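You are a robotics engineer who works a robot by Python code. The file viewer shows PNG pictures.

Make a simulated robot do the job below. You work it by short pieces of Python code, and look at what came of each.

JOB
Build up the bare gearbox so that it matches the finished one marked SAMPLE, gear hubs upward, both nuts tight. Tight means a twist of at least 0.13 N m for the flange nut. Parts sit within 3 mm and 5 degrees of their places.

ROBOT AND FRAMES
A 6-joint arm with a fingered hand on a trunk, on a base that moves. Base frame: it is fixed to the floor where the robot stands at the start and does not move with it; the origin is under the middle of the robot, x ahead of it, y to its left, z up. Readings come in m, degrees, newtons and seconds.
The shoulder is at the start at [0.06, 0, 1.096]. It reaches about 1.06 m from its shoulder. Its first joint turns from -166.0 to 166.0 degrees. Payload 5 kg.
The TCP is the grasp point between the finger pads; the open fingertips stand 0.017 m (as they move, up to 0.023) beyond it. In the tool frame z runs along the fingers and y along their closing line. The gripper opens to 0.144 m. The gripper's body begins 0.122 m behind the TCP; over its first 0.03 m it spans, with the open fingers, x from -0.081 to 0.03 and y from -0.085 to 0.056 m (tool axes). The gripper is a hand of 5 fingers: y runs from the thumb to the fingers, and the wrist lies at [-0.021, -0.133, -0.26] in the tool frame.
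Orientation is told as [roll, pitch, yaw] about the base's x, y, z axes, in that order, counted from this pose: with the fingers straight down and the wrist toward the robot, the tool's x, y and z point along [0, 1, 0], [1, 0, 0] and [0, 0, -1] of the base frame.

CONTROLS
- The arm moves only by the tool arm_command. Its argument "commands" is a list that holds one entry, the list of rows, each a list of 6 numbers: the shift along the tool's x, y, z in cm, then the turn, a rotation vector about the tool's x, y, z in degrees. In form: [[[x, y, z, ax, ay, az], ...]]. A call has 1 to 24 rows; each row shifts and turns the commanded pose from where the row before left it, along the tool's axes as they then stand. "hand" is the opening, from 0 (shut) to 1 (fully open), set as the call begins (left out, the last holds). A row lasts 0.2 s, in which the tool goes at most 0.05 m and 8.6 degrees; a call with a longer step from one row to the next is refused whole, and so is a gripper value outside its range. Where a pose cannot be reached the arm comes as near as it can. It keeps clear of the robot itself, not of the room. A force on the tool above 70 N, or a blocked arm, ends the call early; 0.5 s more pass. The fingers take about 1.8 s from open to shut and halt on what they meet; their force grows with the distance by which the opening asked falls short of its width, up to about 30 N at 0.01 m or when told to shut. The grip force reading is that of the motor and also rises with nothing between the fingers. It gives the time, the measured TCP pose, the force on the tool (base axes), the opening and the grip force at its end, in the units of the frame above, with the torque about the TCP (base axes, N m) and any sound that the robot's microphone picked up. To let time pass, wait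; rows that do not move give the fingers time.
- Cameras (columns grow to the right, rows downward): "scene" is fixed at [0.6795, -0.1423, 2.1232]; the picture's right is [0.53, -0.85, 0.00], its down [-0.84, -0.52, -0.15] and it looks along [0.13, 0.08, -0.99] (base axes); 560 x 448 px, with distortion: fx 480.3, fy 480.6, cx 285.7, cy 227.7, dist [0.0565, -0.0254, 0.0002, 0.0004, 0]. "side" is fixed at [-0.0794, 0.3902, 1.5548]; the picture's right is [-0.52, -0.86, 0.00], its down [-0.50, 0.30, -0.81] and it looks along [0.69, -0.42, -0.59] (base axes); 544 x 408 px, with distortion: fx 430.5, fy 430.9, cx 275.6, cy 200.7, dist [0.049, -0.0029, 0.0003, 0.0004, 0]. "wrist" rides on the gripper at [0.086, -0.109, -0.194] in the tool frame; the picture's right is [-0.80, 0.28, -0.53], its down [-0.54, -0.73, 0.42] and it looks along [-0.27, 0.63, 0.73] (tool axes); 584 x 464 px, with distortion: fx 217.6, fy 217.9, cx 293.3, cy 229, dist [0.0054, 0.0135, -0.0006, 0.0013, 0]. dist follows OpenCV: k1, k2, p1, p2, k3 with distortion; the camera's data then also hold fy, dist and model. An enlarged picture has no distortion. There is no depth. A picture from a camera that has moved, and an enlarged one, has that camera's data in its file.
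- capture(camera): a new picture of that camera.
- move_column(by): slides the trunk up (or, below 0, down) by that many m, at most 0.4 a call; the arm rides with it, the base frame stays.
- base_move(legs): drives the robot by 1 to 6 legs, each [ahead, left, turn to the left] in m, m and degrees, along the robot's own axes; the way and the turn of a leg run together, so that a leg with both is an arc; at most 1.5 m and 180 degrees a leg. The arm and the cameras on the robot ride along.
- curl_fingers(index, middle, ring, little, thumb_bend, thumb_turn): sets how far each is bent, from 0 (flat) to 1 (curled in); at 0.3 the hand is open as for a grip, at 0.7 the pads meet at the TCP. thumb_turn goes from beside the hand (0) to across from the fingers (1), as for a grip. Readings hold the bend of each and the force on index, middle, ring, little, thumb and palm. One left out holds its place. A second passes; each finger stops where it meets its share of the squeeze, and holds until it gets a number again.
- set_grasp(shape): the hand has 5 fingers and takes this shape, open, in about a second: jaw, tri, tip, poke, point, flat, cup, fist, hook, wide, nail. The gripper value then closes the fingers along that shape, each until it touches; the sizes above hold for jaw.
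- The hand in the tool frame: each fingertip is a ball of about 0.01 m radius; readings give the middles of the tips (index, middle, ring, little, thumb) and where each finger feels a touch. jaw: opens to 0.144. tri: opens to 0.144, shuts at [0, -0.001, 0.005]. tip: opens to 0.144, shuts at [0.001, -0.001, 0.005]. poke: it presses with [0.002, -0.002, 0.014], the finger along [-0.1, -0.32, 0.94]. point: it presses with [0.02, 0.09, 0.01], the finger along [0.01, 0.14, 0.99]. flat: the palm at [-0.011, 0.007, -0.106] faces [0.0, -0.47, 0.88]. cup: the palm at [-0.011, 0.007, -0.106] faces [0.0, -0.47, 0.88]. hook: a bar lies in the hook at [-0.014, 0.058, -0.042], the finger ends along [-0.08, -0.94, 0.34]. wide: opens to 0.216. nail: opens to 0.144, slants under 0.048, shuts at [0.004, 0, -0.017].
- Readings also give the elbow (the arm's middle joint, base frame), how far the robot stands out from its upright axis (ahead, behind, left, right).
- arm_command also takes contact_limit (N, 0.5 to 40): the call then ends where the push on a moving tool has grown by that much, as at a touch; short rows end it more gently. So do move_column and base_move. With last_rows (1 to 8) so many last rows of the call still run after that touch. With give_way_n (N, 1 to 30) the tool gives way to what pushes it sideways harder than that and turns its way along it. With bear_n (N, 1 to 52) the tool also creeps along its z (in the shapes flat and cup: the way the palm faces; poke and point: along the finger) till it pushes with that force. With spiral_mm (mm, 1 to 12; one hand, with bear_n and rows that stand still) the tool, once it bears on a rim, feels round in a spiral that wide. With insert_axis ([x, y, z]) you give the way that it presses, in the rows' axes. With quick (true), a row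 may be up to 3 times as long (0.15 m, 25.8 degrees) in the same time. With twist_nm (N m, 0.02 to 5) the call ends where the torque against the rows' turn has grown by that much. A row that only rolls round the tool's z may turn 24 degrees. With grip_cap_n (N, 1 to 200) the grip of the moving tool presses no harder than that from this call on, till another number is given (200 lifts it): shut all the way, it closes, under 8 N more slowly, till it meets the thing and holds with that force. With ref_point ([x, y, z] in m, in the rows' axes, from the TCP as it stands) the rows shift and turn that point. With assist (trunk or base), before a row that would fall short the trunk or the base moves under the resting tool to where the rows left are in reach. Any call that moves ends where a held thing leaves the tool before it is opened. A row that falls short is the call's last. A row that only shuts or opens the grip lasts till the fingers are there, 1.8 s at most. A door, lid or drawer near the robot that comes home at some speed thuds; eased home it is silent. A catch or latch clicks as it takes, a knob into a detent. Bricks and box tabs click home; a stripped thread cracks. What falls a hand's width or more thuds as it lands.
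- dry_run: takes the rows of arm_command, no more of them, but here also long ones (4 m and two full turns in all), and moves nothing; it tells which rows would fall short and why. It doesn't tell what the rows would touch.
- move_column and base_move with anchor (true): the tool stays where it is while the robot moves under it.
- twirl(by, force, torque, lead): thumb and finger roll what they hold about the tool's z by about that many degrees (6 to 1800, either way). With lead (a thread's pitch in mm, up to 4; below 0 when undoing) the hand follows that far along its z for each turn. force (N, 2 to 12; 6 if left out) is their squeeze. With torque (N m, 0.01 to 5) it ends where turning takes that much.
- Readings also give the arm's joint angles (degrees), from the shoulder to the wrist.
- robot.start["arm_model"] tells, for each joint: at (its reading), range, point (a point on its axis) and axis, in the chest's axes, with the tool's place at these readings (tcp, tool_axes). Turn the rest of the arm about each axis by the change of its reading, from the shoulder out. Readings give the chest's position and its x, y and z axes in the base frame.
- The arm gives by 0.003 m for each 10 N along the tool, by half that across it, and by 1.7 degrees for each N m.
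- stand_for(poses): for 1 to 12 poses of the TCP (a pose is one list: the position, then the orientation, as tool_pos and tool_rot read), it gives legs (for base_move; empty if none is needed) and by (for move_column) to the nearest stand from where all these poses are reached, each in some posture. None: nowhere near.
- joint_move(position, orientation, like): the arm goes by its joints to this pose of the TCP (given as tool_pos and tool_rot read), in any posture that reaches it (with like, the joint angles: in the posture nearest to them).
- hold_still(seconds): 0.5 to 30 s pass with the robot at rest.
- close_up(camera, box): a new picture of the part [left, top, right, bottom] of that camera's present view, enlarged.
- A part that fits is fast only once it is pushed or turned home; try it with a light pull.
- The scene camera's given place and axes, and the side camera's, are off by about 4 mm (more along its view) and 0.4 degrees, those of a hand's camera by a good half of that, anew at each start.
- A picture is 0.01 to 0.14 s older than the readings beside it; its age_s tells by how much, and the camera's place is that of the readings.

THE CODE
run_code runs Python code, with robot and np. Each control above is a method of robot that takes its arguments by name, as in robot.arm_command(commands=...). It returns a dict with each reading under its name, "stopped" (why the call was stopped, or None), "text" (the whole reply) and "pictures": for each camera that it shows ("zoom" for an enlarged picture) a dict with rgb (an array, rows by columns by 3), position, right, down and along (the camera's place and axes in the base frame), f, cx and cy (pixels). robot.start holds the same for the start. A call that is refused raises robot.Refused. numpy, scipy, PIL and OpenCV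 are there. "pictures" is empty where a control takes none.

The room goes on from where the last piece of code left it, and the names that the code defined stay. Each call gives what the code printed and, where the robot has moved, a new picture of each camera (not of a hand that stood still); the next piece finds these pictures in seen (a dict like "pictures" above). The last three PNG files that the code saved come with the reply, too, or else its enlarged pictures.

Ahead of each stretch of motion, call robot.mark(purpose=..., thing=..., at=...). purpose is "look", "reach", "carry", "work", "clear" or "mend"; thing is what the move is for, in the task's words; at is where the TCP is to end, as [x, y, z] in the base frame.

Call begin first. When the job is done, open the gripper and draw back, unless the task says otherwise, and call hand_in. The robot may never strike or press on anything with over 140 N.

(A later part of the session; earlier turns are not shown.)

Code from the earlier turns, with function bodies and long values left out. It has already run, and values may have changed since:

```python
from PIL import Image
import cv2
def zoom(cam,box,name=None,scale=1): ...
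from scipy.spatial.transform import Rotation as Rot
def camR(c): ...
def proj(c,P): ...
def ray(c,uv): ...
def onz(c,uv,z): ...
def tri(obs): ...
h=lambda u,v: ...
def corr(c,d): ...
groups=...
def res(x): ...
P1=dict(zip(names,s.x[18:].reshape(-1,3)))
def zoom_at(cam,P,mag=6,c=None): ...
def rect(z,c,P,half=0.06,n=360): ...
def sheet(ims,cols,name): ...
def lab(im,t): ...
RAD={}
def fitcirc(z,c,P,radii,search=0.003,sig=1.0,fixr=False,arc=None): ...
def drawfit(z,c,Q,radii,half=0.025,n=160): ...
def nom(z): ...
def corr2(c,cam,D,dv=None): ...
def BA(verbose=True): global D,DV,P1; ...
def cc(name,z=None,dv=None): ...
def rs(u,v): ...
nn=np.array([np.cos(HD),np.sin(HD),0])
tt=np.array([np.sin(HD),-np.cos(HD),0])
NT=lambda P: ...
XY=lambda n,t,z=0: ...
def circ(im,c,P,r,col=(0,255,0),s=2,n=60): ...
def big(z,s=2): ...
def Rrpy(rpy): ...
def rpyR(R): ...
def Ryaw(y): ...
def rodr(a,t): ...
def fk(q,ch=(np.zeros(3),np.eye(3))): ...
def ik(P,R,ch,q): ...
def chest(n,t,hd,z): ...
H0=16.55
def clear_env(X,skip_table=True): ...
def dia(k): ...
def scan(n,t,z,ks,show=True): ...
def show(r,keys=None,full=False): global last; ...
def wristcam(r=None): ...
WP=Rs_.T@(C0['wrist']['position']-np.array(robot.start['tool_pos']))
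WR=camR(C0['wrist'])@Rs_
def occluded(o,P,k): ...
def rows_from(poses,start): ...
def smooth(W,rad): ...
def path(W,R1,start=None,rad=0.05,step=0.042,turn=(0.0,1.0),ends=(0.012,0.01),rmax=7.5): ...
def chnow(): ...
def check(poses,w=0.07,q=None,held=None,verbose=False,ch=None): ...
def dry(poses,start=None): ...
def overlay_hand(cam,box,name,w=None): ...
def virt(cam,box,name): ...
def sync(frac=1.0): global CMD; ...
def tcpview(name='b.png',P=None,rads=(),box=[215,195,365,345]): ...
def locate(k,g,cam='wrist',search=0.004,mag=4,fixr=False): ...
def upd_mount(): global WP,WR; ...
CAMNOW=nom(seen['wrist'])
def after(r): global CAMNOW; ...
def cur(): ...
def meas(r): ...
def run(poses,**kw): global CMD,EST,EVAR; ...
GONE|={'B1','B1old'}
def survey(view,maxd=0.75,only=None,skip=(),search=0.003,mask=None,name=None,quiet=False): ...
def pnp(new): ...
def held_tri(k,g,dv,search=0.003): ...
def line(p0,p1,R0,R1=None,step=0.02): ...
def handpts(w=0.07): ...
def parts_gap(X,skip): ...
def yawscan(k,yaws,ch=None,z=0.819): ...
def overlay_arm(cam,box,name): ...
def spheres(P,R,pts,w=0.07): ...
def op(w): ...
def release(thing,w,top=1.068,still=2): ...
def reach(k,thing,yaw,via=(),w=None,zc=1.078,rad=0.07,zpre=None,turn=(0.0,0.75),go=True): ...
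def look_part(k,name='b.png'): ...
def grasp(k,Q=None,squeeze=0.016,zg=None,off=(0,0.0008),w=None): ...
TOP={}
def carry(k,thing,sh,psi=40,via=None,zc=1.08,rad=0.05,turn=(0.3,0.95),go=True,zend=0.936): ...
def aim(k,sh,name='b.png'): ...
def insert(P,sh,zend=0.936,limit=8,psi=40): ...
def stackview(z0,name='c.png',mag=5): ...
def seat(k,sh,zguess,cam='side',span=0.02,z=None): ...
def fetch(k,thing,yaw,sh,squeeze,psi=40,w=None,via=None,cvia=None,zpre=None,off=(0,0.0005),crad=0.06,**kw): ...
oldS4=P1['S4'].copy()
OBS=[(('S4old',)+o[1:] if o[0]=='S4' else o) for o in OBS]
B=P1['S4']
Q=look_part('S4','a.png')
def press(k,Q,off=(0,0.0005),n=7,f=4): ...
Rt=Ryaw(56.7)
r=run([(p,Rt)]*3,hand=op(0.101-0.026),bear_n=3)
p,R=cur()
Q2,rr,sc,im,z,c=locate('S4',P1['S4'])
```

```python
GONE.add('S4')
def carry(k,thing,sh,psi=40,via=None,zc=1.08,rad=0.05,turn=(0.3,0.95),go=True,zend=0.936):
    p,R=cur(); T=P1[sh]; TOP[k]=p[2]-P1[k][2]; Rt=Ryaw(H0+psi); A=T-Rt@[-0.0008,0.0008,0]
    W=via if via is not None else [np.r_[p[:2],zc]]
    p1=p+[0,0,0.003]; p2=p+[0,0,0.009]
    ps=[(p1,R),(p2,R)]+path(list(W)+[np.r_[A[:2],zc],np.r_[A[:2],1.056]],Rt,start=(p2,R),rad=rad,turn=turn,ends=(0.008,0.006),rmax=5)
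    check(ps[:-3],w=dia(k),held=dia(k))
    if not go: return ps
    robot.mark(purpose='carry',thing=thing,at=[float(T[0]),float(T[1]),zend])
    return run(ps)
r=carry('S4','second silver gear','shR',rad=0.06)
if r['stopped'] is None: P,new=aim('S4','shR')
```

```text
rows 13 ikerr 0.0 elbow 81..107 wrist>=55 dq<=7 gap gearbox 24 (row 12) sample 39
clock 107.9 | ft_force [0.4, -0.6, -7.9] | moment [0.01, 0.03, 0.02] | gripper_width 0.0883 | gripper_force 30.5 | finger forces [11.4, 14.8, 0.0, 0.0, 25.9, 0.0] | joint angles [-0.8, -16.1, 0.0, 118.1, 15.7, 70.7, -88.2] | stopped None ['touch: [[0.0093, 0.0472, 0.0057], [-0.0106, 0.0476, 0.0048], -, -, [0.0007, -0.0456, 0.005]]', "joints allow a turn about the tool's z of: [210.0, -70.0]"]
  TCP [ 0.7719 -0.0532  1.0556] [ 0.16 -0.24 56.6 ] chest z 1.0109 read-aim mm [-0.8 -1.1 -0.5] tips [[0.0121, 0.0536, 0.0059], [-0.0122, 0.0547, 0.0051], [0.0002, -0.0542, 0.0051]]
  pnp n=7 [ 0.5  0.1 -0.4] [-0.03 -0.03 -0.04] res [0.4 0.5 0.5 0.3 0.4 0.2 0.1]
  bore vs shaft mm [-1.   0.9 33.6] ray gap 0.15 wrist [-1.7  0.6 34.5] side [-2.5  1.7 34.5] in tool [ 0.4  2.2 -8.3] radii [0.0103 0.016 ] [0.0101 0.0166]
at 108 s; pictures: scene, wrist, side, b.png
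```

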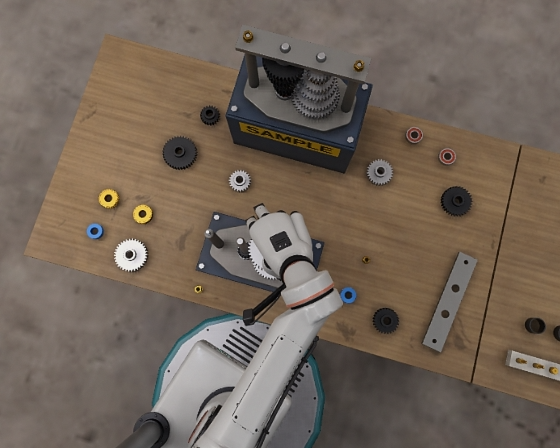

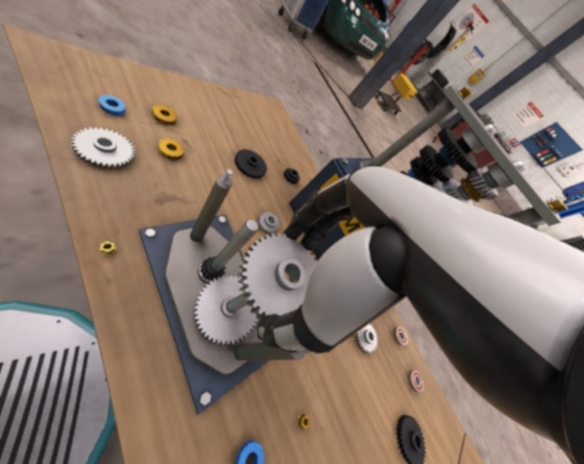

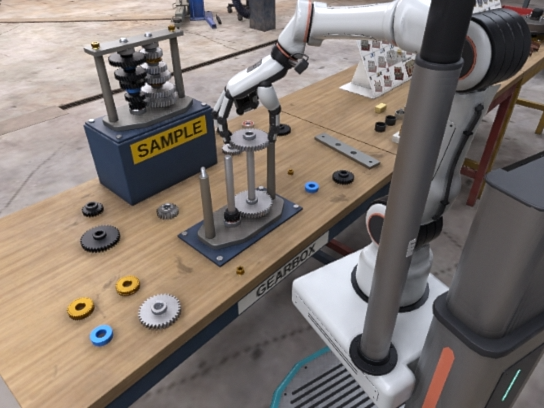

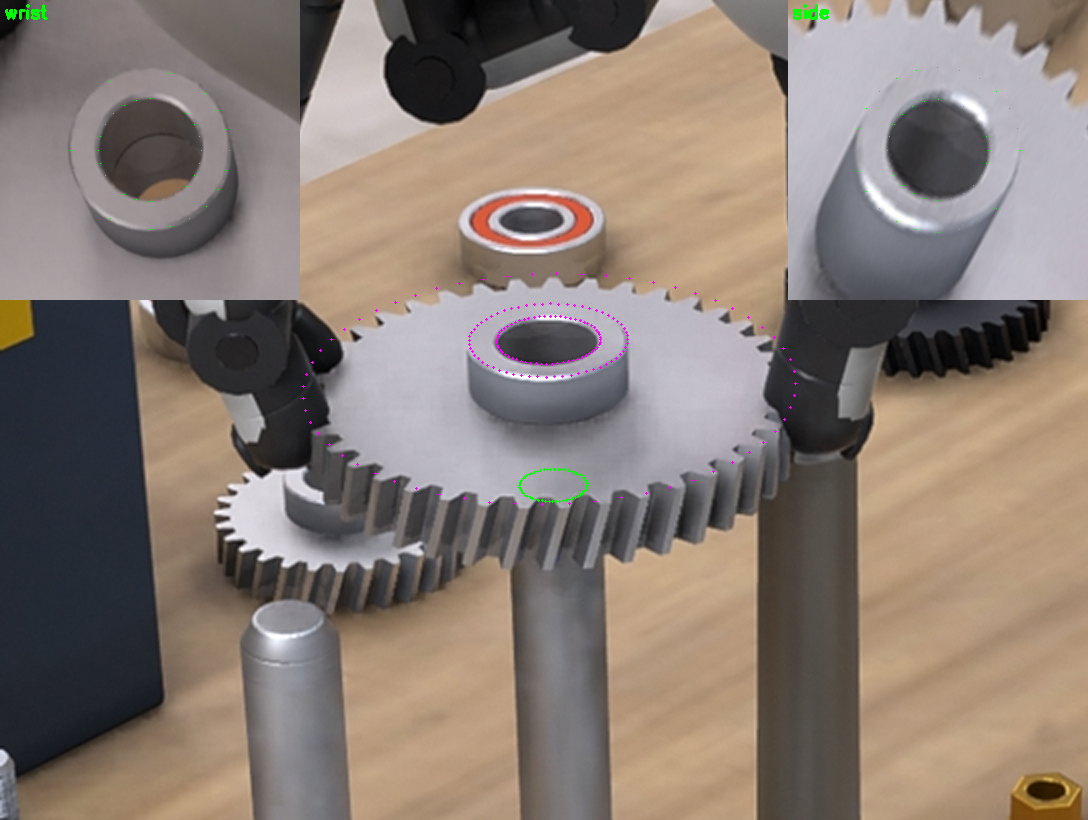

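```python
r=insert(P,'shR',zend=0.931)
if r['stopped'] is None:
    release('second silver gear',0.110); stackview(0.87); seat('S4','shR',0.8915,span=0.008)
z=zoom('scene',[170,70,270,150]); c=cc('scene',z); im=big(z)
for n_,t_,z_ in[(1.0216,0.0712,0.801),(1.195,0.070,0.801),(1.0216,0.0712,1.0),(1.195,0.070,1.0)]:
    u=proj(c,XY(n_,t_,z_))[0]*2+.5; cv2.circle(im,(int(u[0]),int(u[1])),3,(0,255,0),-1)
Image.fromarray(im).save('a.png')
z=zoom('side',[70,100,180,225]); c=cc('side',z); im=big(z)
for n_,t_,z_ in[(1.0216,0.0712,0.801),(1.195,0.070,0.801),(1.0216,0.0712,1.0),(1.195,0.070,1.0)]:
    u=proj(c,XY(n_,t_,z_))[0]*2+.5; cv2.circle(im,(int(u[0]),int(u[1])),3,(0,255,0),-1)
Image.fromarray(im).save('b.png'); print(NT(P1['K2']))
```

```text
clock 113.6 | ft_force [-3.0, 1.5, -7.8] | moment [0.0, 0.05, -0.02] | gripper_width 0.0882 | gripper_force 29.8 | finger forces [11.8, 13.9, 0.1, 0.0, 26.3, 0.1] | joint angles [-1.0, -10.0, 0.0, 130.6, 29.9, 52.9, -97.4] | stopped None ['touch: [[0.0097, 0.0481, 0.0057], [-0.0105, 0.0482, 0.0049], -, -, [-0.0001, -0.0463, 0.0054]]', "joints allow a turn about the tool's z of: [20.0, -80.0]"]
  TCP [ 0.7733 -0.0534  0.93  ] [-0.12  0.05 56.58] chest z 1.0109 read-aim mm [ 0.7  1.  -1.4] tips [[0.0121, 0.0536, 0.0059], [-0.0122, 0.0547, 0.0051], [0.0002, -0.0542, 0.0051]]
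clock 116.3 | ft_force [0.2, 0.1, 0.2] | moment [0.03, -0.01, 0.0] | gripper_width 0.1102 | gripper_force 0.3 | finger forces [0.1, 0.0, 0.0, 0.0, 0.1, 0.0] | joint angles [-1.2, -16.2, 0.0, 116.2, 14.1, 72.0, -87.2] | stopped None ["joints allow a turn about the tool's z of: [190.0, -70.0]"]
  TCP [ 0.7733 -0.0532  1.0677] [-0.37  0.03 56.56] chest z 1.0109 read-aim mm [ 0.1  0.4 -0.4] tips [[0.013, 0.0662, 0.0059], [-0.0124, 0.0668, 0.0044], [0.0, -0.0676, 0.0041]]
  seat S4 top at 0.8911 expected 0.8915 score 8.7 median 5.5
[ 1.0762 -0.0179  0.8268]
at 116 s; pictures: scene, wrist, side, c.png, a.png, b.png
```

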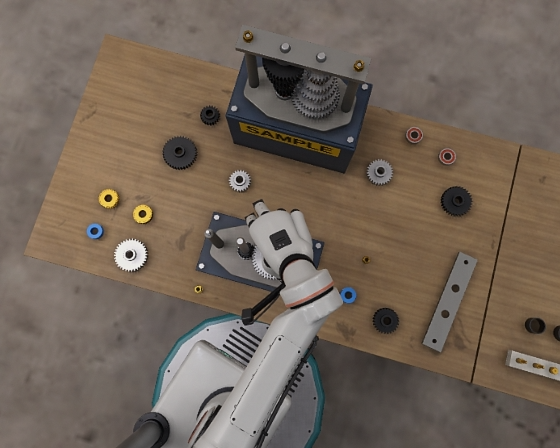

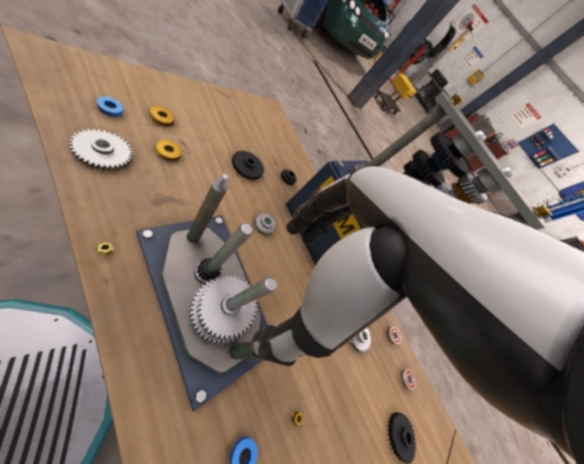

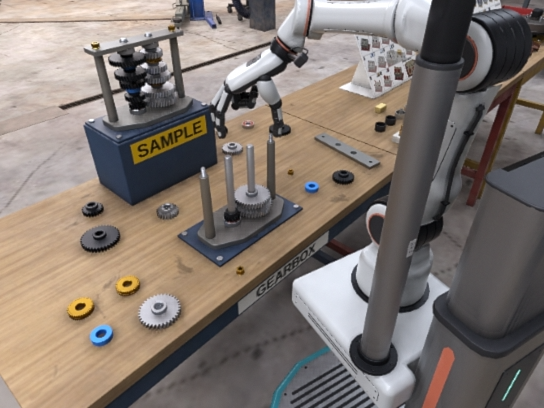

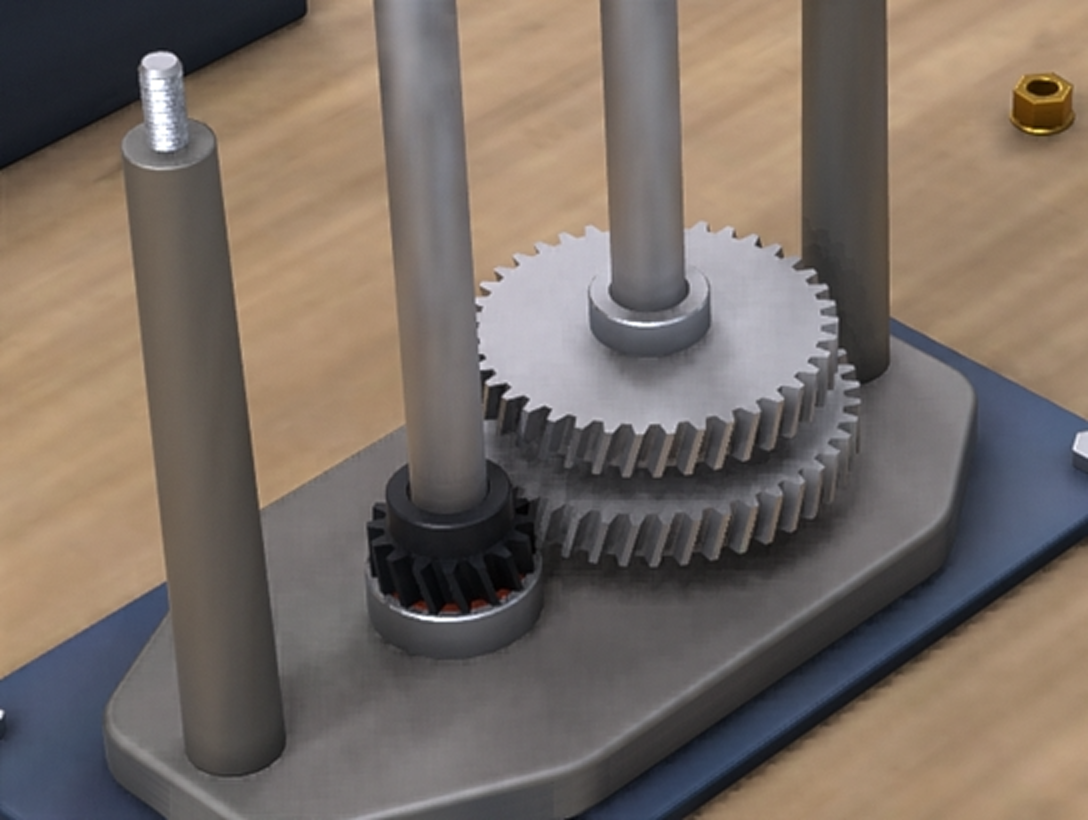

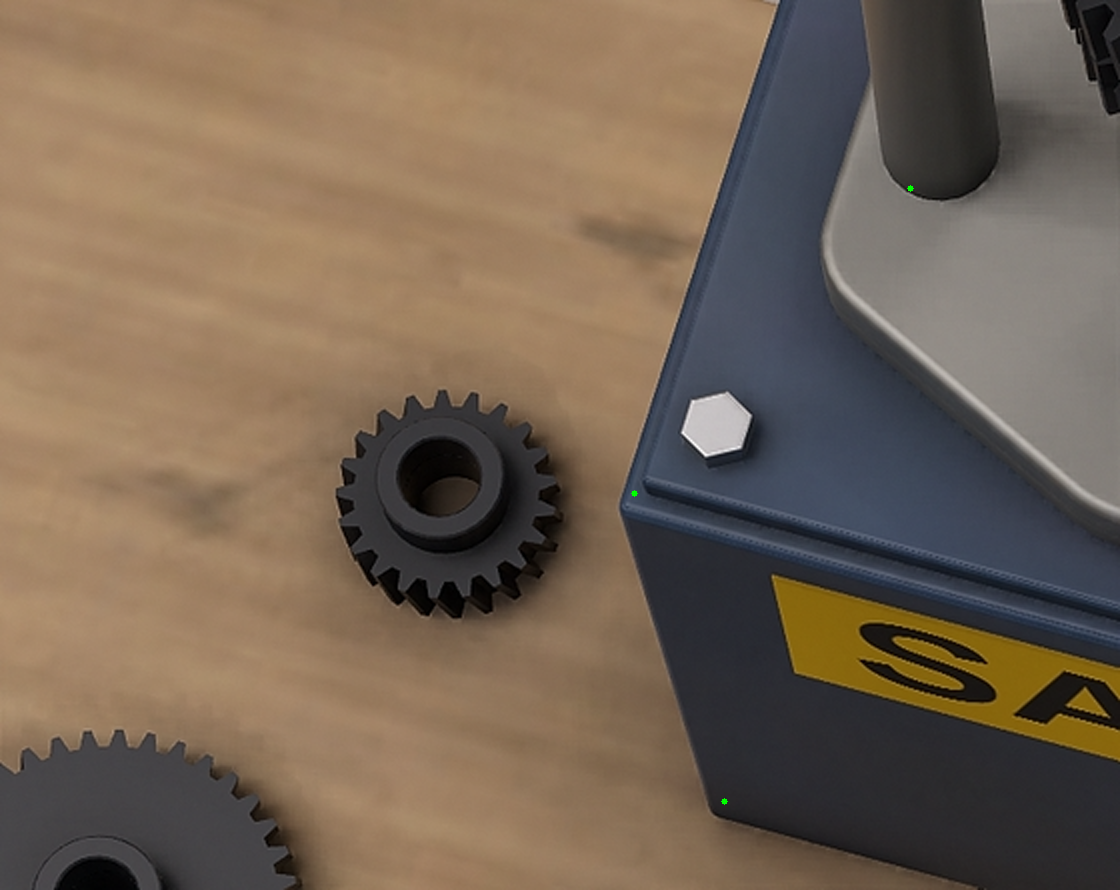

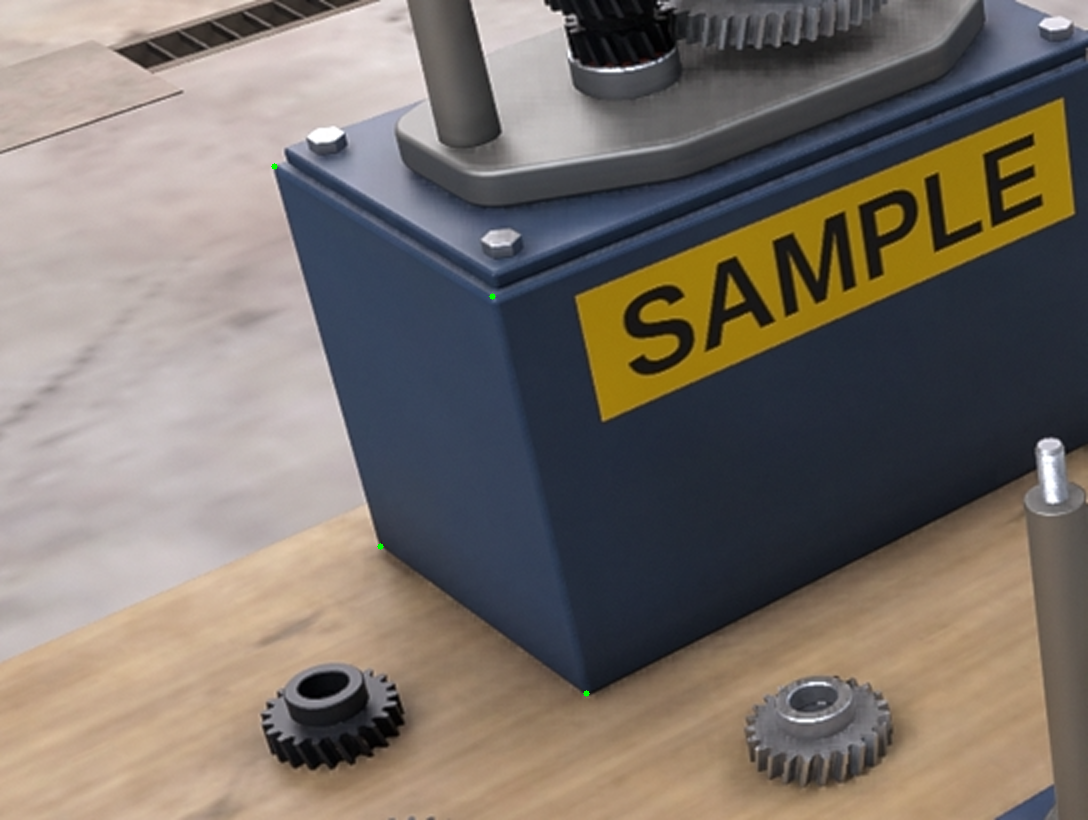

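```python
def clear_env(X,skip_table=True):
    N=np.c_[X[:,:3]@nn,X[:,:3]@tt,X[:,2]]; r=X[:,3]; out={}
    def cyl(n,t,R,top):
        dr=np.hypot(N[:,0]-n,N[:,1]-t)-R; dz=N[:,2]-top
        return np.where((dr>0)&(dz>0),np.hypot(dr,dz),np.maximum(dr,dz))-r
    def box(lo,hi):
        d=np.maximum(np.array(lo)-N,N-np.array(hi)); return np.linalg.norm(np.maximum(d,0),axis=1)+np.minimum(d.max(1),0)-r
    out['gb']=min(cyl(0.727,t,R,top).min() for t,R,top in[(0.117,0.012,1.034),(0.195,0.011,1.034),(0.270,0.011,1.034),(0.347,0.012,1.034),(0.195,0.048,0.99),(0.27,0.04,0.99),(0.27,0.057,0.89)])
    out['sample']=min(box([1.017,0.068,0],[1.196,0.40,1.012]).min(),box([1.05,0.095,0],[1.165,0.368,1.24]).min())
    return out
RK=Rot.from_rotvec(np.radians(2.0)*nn).as_matrix()@Ryaw(H0+1)
print('hand up-direction in n,t,z',NT(-RK[:,2]).round(3))
RK=Rot.from_rotvec(np.radians(-2.0)*nn).as_matrix()@Ryaw(H0+1) if NT(-RK[:,2])[1]>0 else RK
print('hand up-direction in n,t,z',NT(-RK[:,2]).round(3))
B=P1['K2']; A=np.r_[B[:2],0.835]-0.004*tt
ps=path([XY(0.80,0.12,1.085),XY(0.90,-0.04,1.04),XY(1.0,-0.035,0.90),A+[0,0,0.035]-0.004*tt,A],RK,rad=[0.06,0.08,0.06,0.03],ends=(0.02,0.006),turn=(0,0.6),rmax=6)
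check(ps,w=0.074,verbose=True); dry(ps)
```

```text
hand up-direction in n,t,z [0.    0.035 0.999]
hand up-direction in n,t,z [-0.    -0.035  0.999]
[0.738 0.247 1.07 ] [-0.  0. 55.] [ -5. -16.   0. 116.  13.  68. -80.] [  0. 116.  68.   7.  22. 222.]
[0.755 0.212 1.075] [-1.  0. 51.] [-12. -15.   0. 114.  11.  63. -67.] [  0. 114.  63.  13.  29. 207.]
[0.773 0.175 1.079] [-1.  0. 47.] [-20. -13.   0. 112.   6.  57. -52.] [  0. 112.  57.  15.  27. 191.]
[0.792 0.139 1.081] [-1.  0. 42.] [-26. -10.   0. 109.  -2.  53. -36.] [  0. 109.  53.  16.  40. 173.]
[0.811 0.103 1.078] [-1.  0. 37.] [-33.  -7.   0. 106. -11.  51. -19.] [  0. 106.  51.  17.  36. 152.]
[0.832 0.068 1.07 ] [-1.  0. 32.] [-38.  -2.   0. 102. -20.  51.  -4.] [  0. 102.  51.  15.  54. 134.]
[0.853 0.035 1.061] [-2.  0. 27.] [-42.   4.   0.  97. -29.  52.   9.] [  0.  97.  52.  13.  87. 114.]
[0.876 0.002 1.049] [-2.  0. 22.] [-46.  10.   0.  91. -35.  54.  19.] [  0.  91.  54.  10. 126. 103.]
[ 0.901 -0.022  1.029] [-2.  0. 19.] [-47.  16.   0.  86. -40.  56.  25.] [  0.  86.  56.   7. 163.  93.]
[ 0.927 -0.035  1.001] [-2.  0. 18.] [-48.  22.   0.  82. -41.  54.  28.] [  0.  82.  54.   6. 189.  80.]
[ 0.951 -0.037  0.968] [-2.  0. 18.] [-47.  27.   0.  80. -41.  51.  30.] [  0.  80.  51.   5. 182.  54.]
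[ 0.976 -0.036  0.935] [-2.  0. 18.] [-45.  32.   0.  77. -40.  48.  30.] [  0.  77.  48.   5. 161.  35.]
[ 1.004 -0.034  0.906] [-2.  0. 18.] [-44.  37.   0.  73. -39.  47.  30.] [  0.  73.  47.   5. 138.  28.]
[ 1.039 -0.03   0.885] [-2.  0. 18.] [-42.  44.   0.  65. -38.  47.  27.] [  0.  65.  47.   8. 119.  21.]
[ 1.068 -0.026  0.867] [-2.  0. 18.] [-41.  49.   0.  57. -36.  48.  24.] [ 0. 57. 48.  7. 91. 17.]
[ 1.076 -0.023  0.846] [-2.  0. 18.] [-40.  52.   0.  56. -36.  47.  24.] [ 0. 56. 47.  2. 75. 14.]
[ 1.076 -0.022  0.835] [-2.  0. 18.] [-40.  52.   0.  57. -36.  45.  25.] [ 0. 57. 45.  1. 69. 13.]
rows 17 ikerr 0.1 elbow 56..116 wrist>=45 dq<=17 gap gearbox 22 (row 0) sample 13
every row is in reach
fingertips at the last pose, as now bent (base frame): [[1.084, 0.36, 0.828], [1.092, 0.336, 0.83], [1.026, 0.294, 0.914], [1.03, 0.278, 0.924], [0.961, 0.307, 0.831]]
at 116 s; pictures: scene, wrist, side
```

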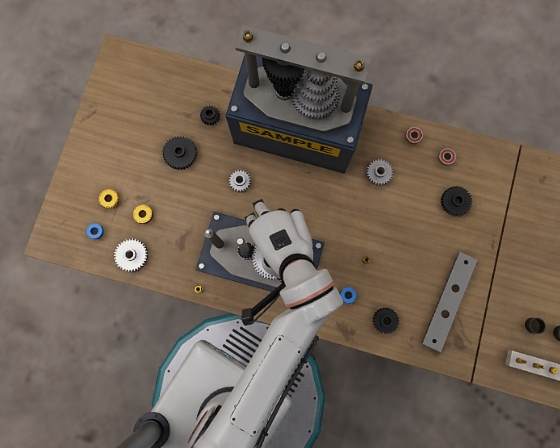

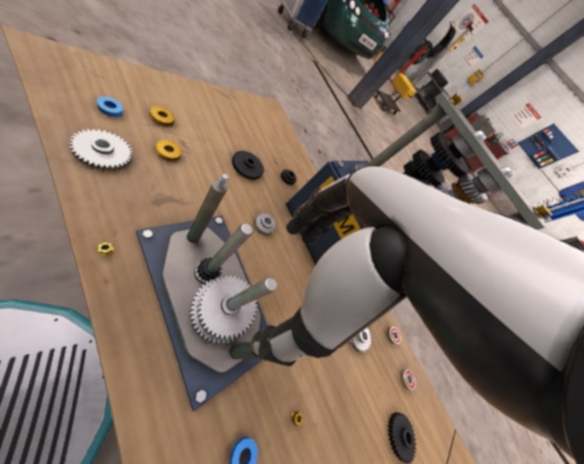

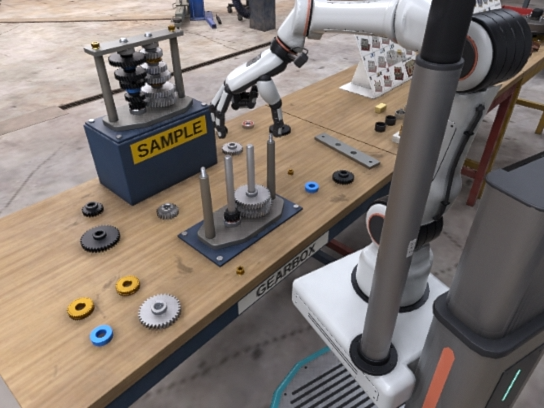

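```python
robot.mark(purpose='reach',thing='second black gear',at=[float(B[0]),float(B[1]),0.817])
r=run(ps,hand=op(0.072))
Q=look_part('K2','a.png')
zoom('scene',[150,70,270,180],'b.png',2); zoom('side',[60,110,180,230],'c.png',2)
```

```text
clock 120.6 | ft_force [-0.1, -0.1, 0.3] | moment [-0.01, 0.01, 0.0] | gripper_width 0.0717 | gripper_force 0.0 | finger forces [0.1, 0.0, 0.0, 0.1, 0.1, 0.0] | joint angles [-40.5, 52.2, 0.0, 57.4, -36.4, 45.1, 25.8] | stopped None ["joints allow a turn about the tool's z of: [40.0, -60.0]"]
  TCP [1.0253 0.3277 0.8347] [-1.97  0.03 17.4 ] chest z 1.0108 read-aim mm [-0.   0.2 -0.3] tips [[0.0117, 0.0459, 0.0058], [-0.0114, 0.0462, 0.0053], [-0.0003, -0.0476, 0.0051]]
  part K2 seen at [1.0278 0.3249 0.8268] off map [1.3 1.2] radii [0.0103 0.0163] score 4.8 | in tool (cam) [-3.1  1.2  7.8] (est) [-3.9 -0.1  8. ]
at 121 s; pictures: scene, wrist, side, a.png, b.png, c.png
```

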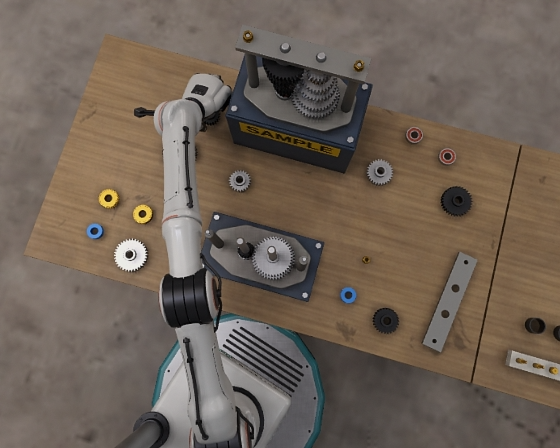

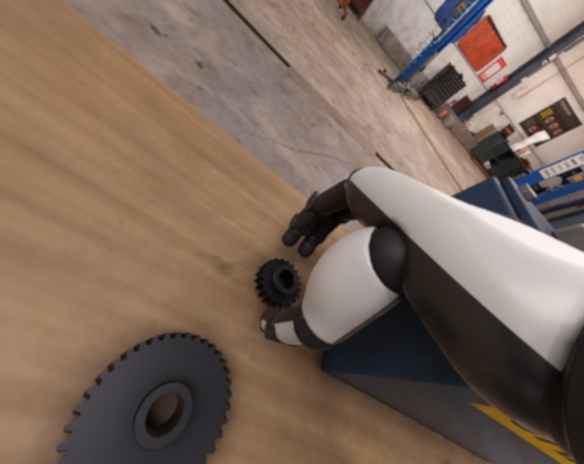

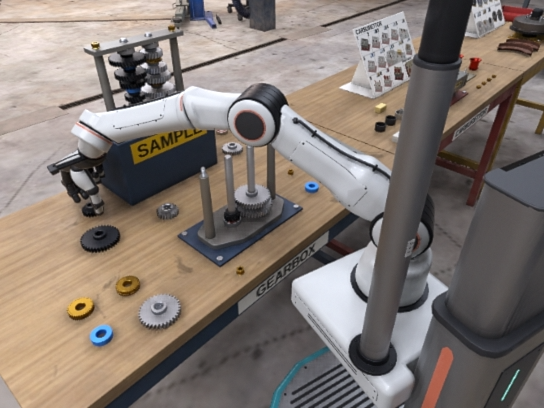

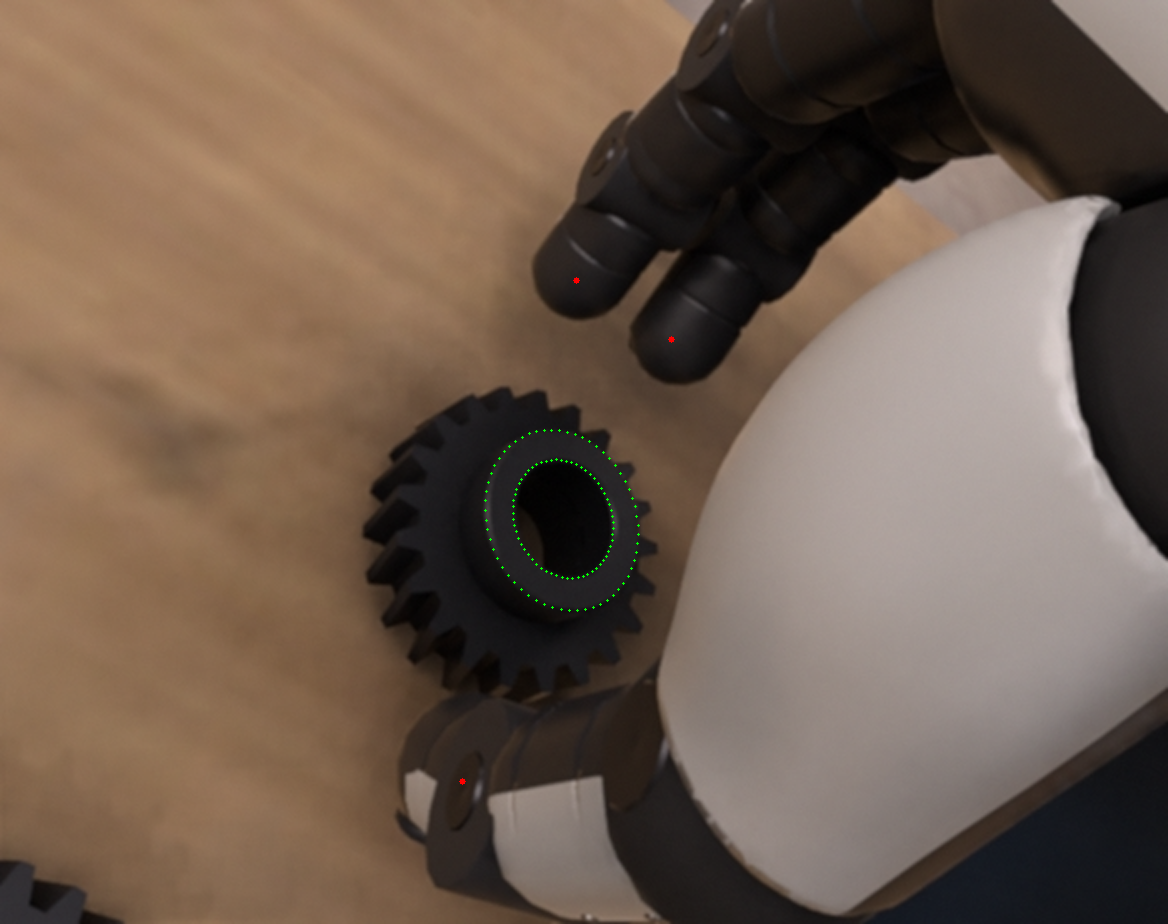

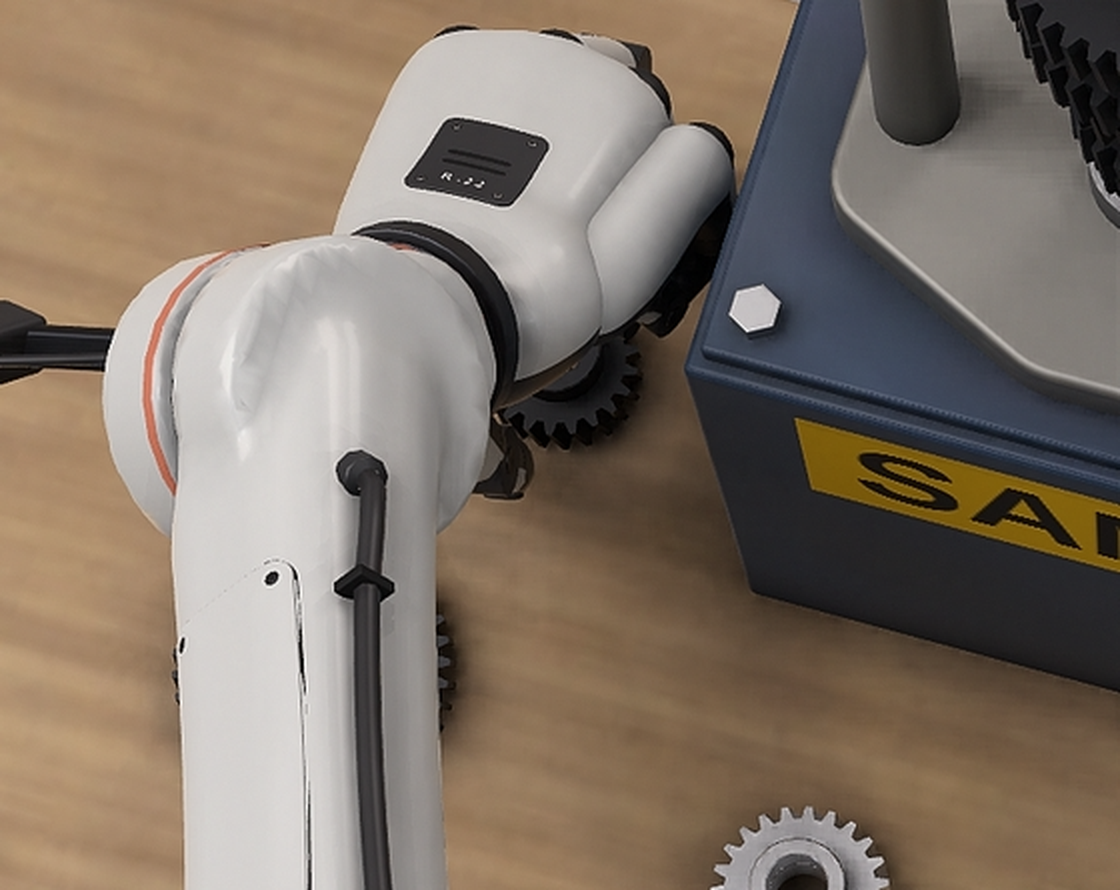

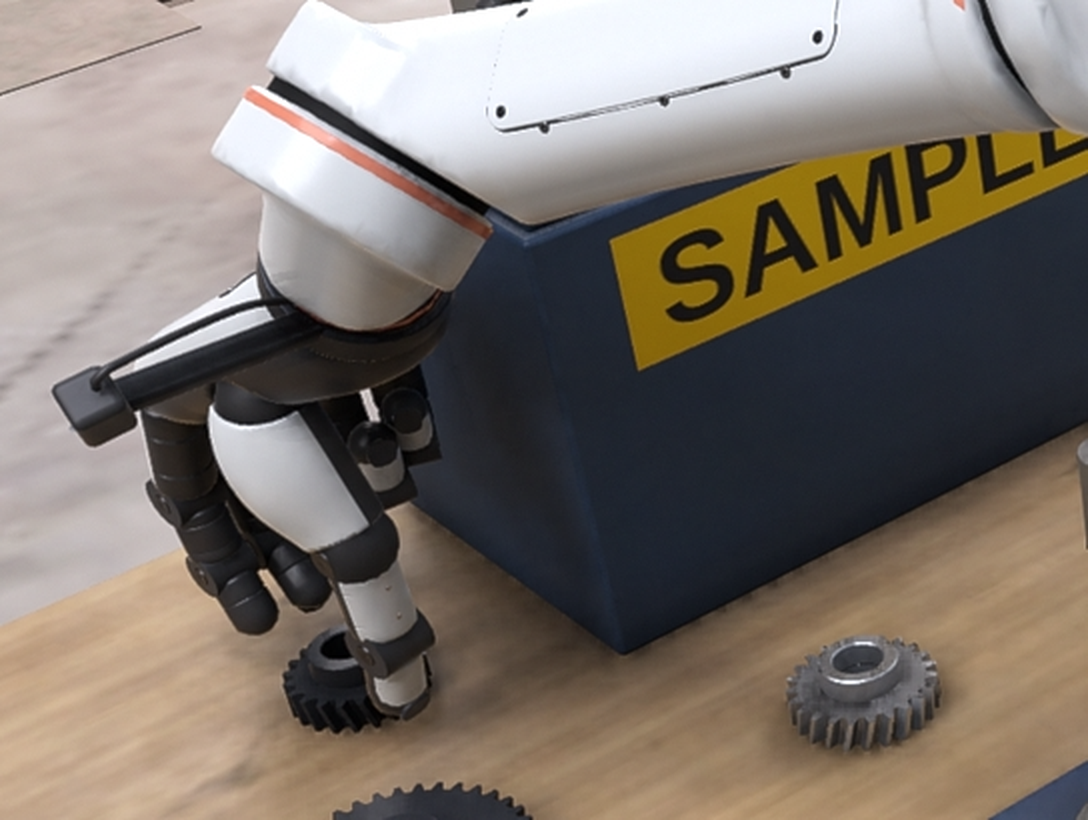

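```python
ZT=0.8172
def press(k,Q,off=(0,0.0005),f=4,yaw=None):
    p,R=cur(); R=Ryaw(rpyR(R)[2] if yaw is None else yaw); B=P1[k]
    Rc=camR(CAMNOW).T@WR; pc=np.array(CAMNOW['position'])-Rc@WP
    G=0.5*B+0.5*(Q+(p-pc))-R@[off[0],off[1],0]
    d=max(0,p[2]-ZT-0.0075)
    return run([(np.r_[G[:2],p[2]-d*u],R) for u in(0.4,0.8,1,1,1,1,1,1)],bear_n=f)
def close(k,squeeze):
    p,R=cur(); r=run([(p,R)]*3,hand=op(dia(k)-squeeze),bear_n=3); GONE.add(k); return r
r=press('K2',Q,off=(-0.0028,0.0005))
if r['ft_force'][2]>1.5: r=close('K2',0.025); tcpview(box=[200,180,380,380])
```

```text
clock 122.6 | ft_force [0.4, 0.4, 4.2] | moment [-0.01, 0.08, 0.01] | gripper_width 0.0726 | gripper_force 0.1 | finger forces [0.6, 0.8, 0.0, 0.1, 2.3, 0.1] | joint angles [-39.8, 52.4, 0.0, 59.4, -34.1, 41.3, 27.0] | stopped None ['mean force: [0.31, 0.19, 2.45]', 'touch: [[0.0177, 0.0489, 0.0171], [-0.0182, 0.0453, 0.0169], -, -, [0.0061, -0.0531, 0.0173]]', "joints allow a turn about the tool's z of: [40.0, -60.0]"]
  TCP [1.0256 0.3262 0.8175] [-0.11 -0.02 17.39] chest z 1.0108 read-aim mm [-0.  -0.7 -7.2] tips [[0.0117, 0.0459, 0.0058], [-0.0118, 0.0465, 0.0068], [0.0005, -0.047, 0.0042]]
clock 123.7 | ft_force [-0.5, 0.2, 3.8] | moment [-0.02, 0.1, 0.03] | gripper_width 0.0426 | gripper_force 29.5 | finger forces [8.8, 10.1, 0.1, 0.0, 21.2, 0.0] | joint angles [-39.7, 52.6, 0.0, 59.0, -33.7, 41.6, 26.4] | stopped None ['mean force: [-1.3, -0.28, 4.41]', 'touch: [[0.0101, 0.0229, 0.0072], [-0.0088, 0.0241, 0.0055], -, -, [0.002, -0.0283, 0.0058]]', "joints allow a turn about the tool's z of: [40.0, -60.0]"]
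  TCP [1.0263 0.3268 0.8172] [-0.11  0.19 17.45] chest z 1.0108 read-aim mm [ 0.7  0.6 -0.2] tips [[0.0119, 0.0285, 0.0049], [-0.0129, 0.031, 0.0048], [0.0002, -0.0336, 0.0033]]
at 124 s; pictures: scene, wrist, side, b.png
```

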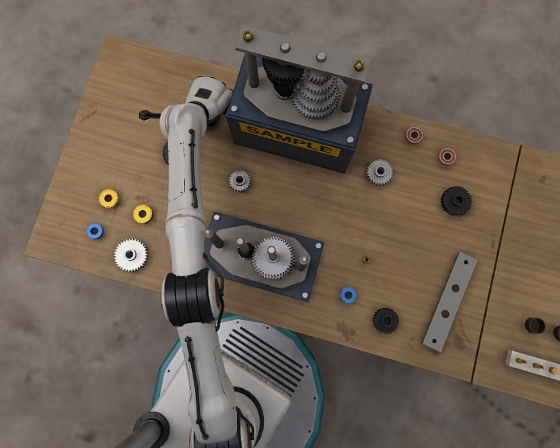

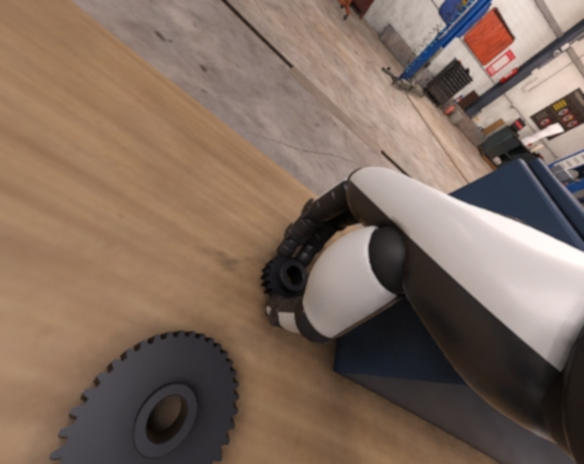

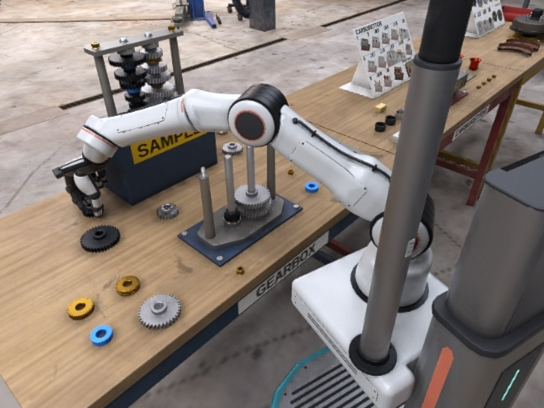

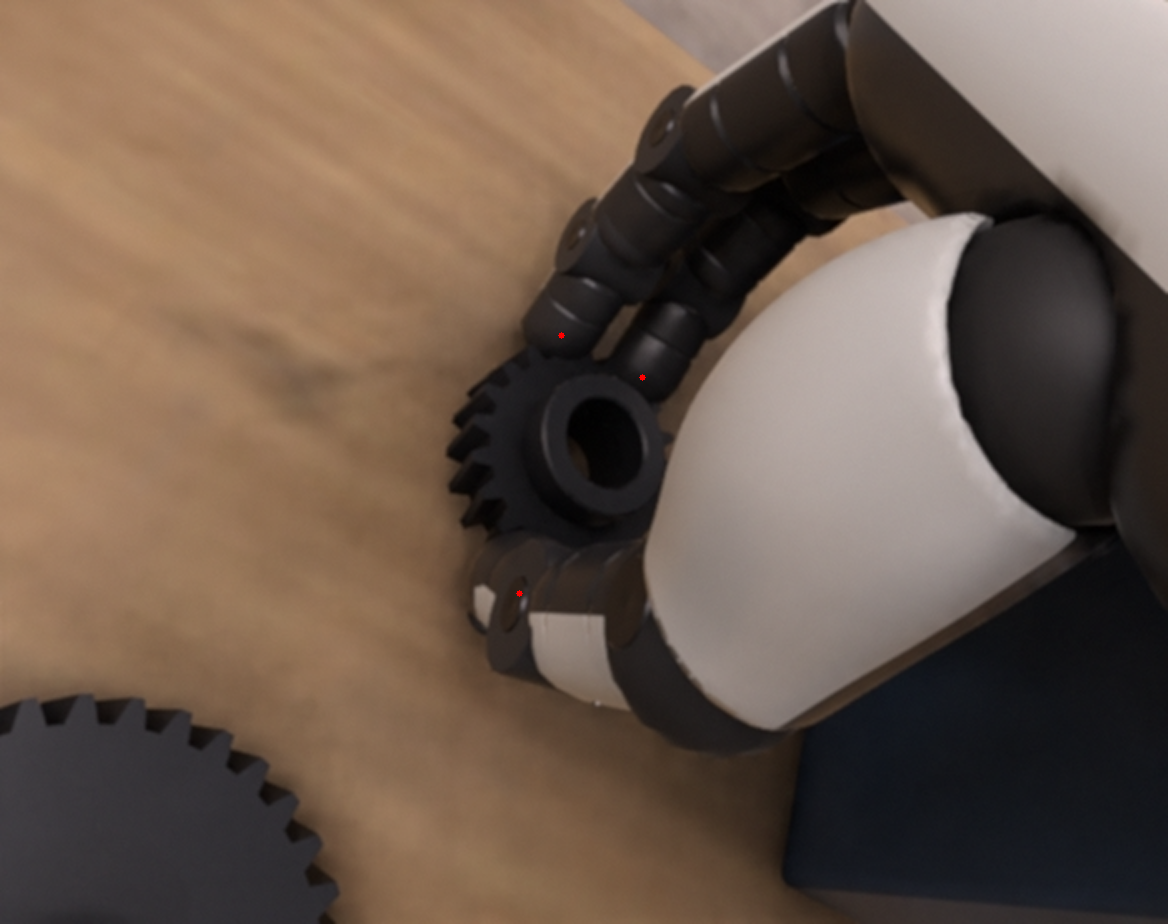

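```python
via=[XY(1.072,-0.026,0.875),XY(0.92,-0.04,1.0),XY(0.80,0.06,1.085)]
ps=carry('K2','second black gear','shL',via=via,rad=[0.03,0.07,0.06,0.04],turn=(0.4,0.97),go=False)
r=carry('K2','second black gear','shL',via=via,rad=[0.03,0.07,0.06,0.04],turn=(0.4,0.97))
if r['stopped'] is None: P,new=aim('K2','shL')
```

```text
rows 16 ikerr 0.0 elbow 58..113 wrist>=42 dq<=15 gap gearbox 26 (row 15) sample 6
rows 16 ikerr 0.0 elbow 58..113 wrist>=42 dq<=15 gap gearbox 26 (row 15) sample 6
clock 127.9 | ft_force [-0.4, 0.1, -3.2] | moment [-0.02, 0.01, -0.03] | gripper_width 0.0399 | gripper_force 21.2 | finger forces [9.9, 12.9, 0.0, 0.0, 20.5, 0.0] | joint angles [-13.2, -18.3, 0.0, 120.0, 14.0, 62.9, -73.4] | stopped None ['touch: [[0.0085, 0.0218, 0.0066], [-0.0099, 0.0243, 0.0053], -, -, [0.0009, -0.0254, 0.0035]]', "joints allow a turn about the tool's z of: [190.0, -80.0]"]
  TCP [0.7503 0.0182 1.0547] [ 0.11 -0.17 56.43] chest z 1.0118 read-aim mm [-1.  -1.3 -1.4] tips [[0.0126, 0.028, 0.0063], [-0.0132, 0.0298, 0.0053], [0.0013, -0.0337, 0.0044]]
  pnp n=8 [-0.6  0.2 -0.8] [ 0.02 -0.08  0.12] res [0.9 0.7 0.4 0.3 0.4 0.3 0.4 0.7]
  bore vs shaft mm [ 0.4 -2.8 32.7] ray gap 0.16 wrist [-0.5 -3.1 33.8] side [-1.5 -1.8 33.8] in tool [-2.8  0.3 -8.4] radii [0.0102 0.016 ] [0.01   0.0159]
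at 128 s; pictures: scene, wrist, side, b.png
```

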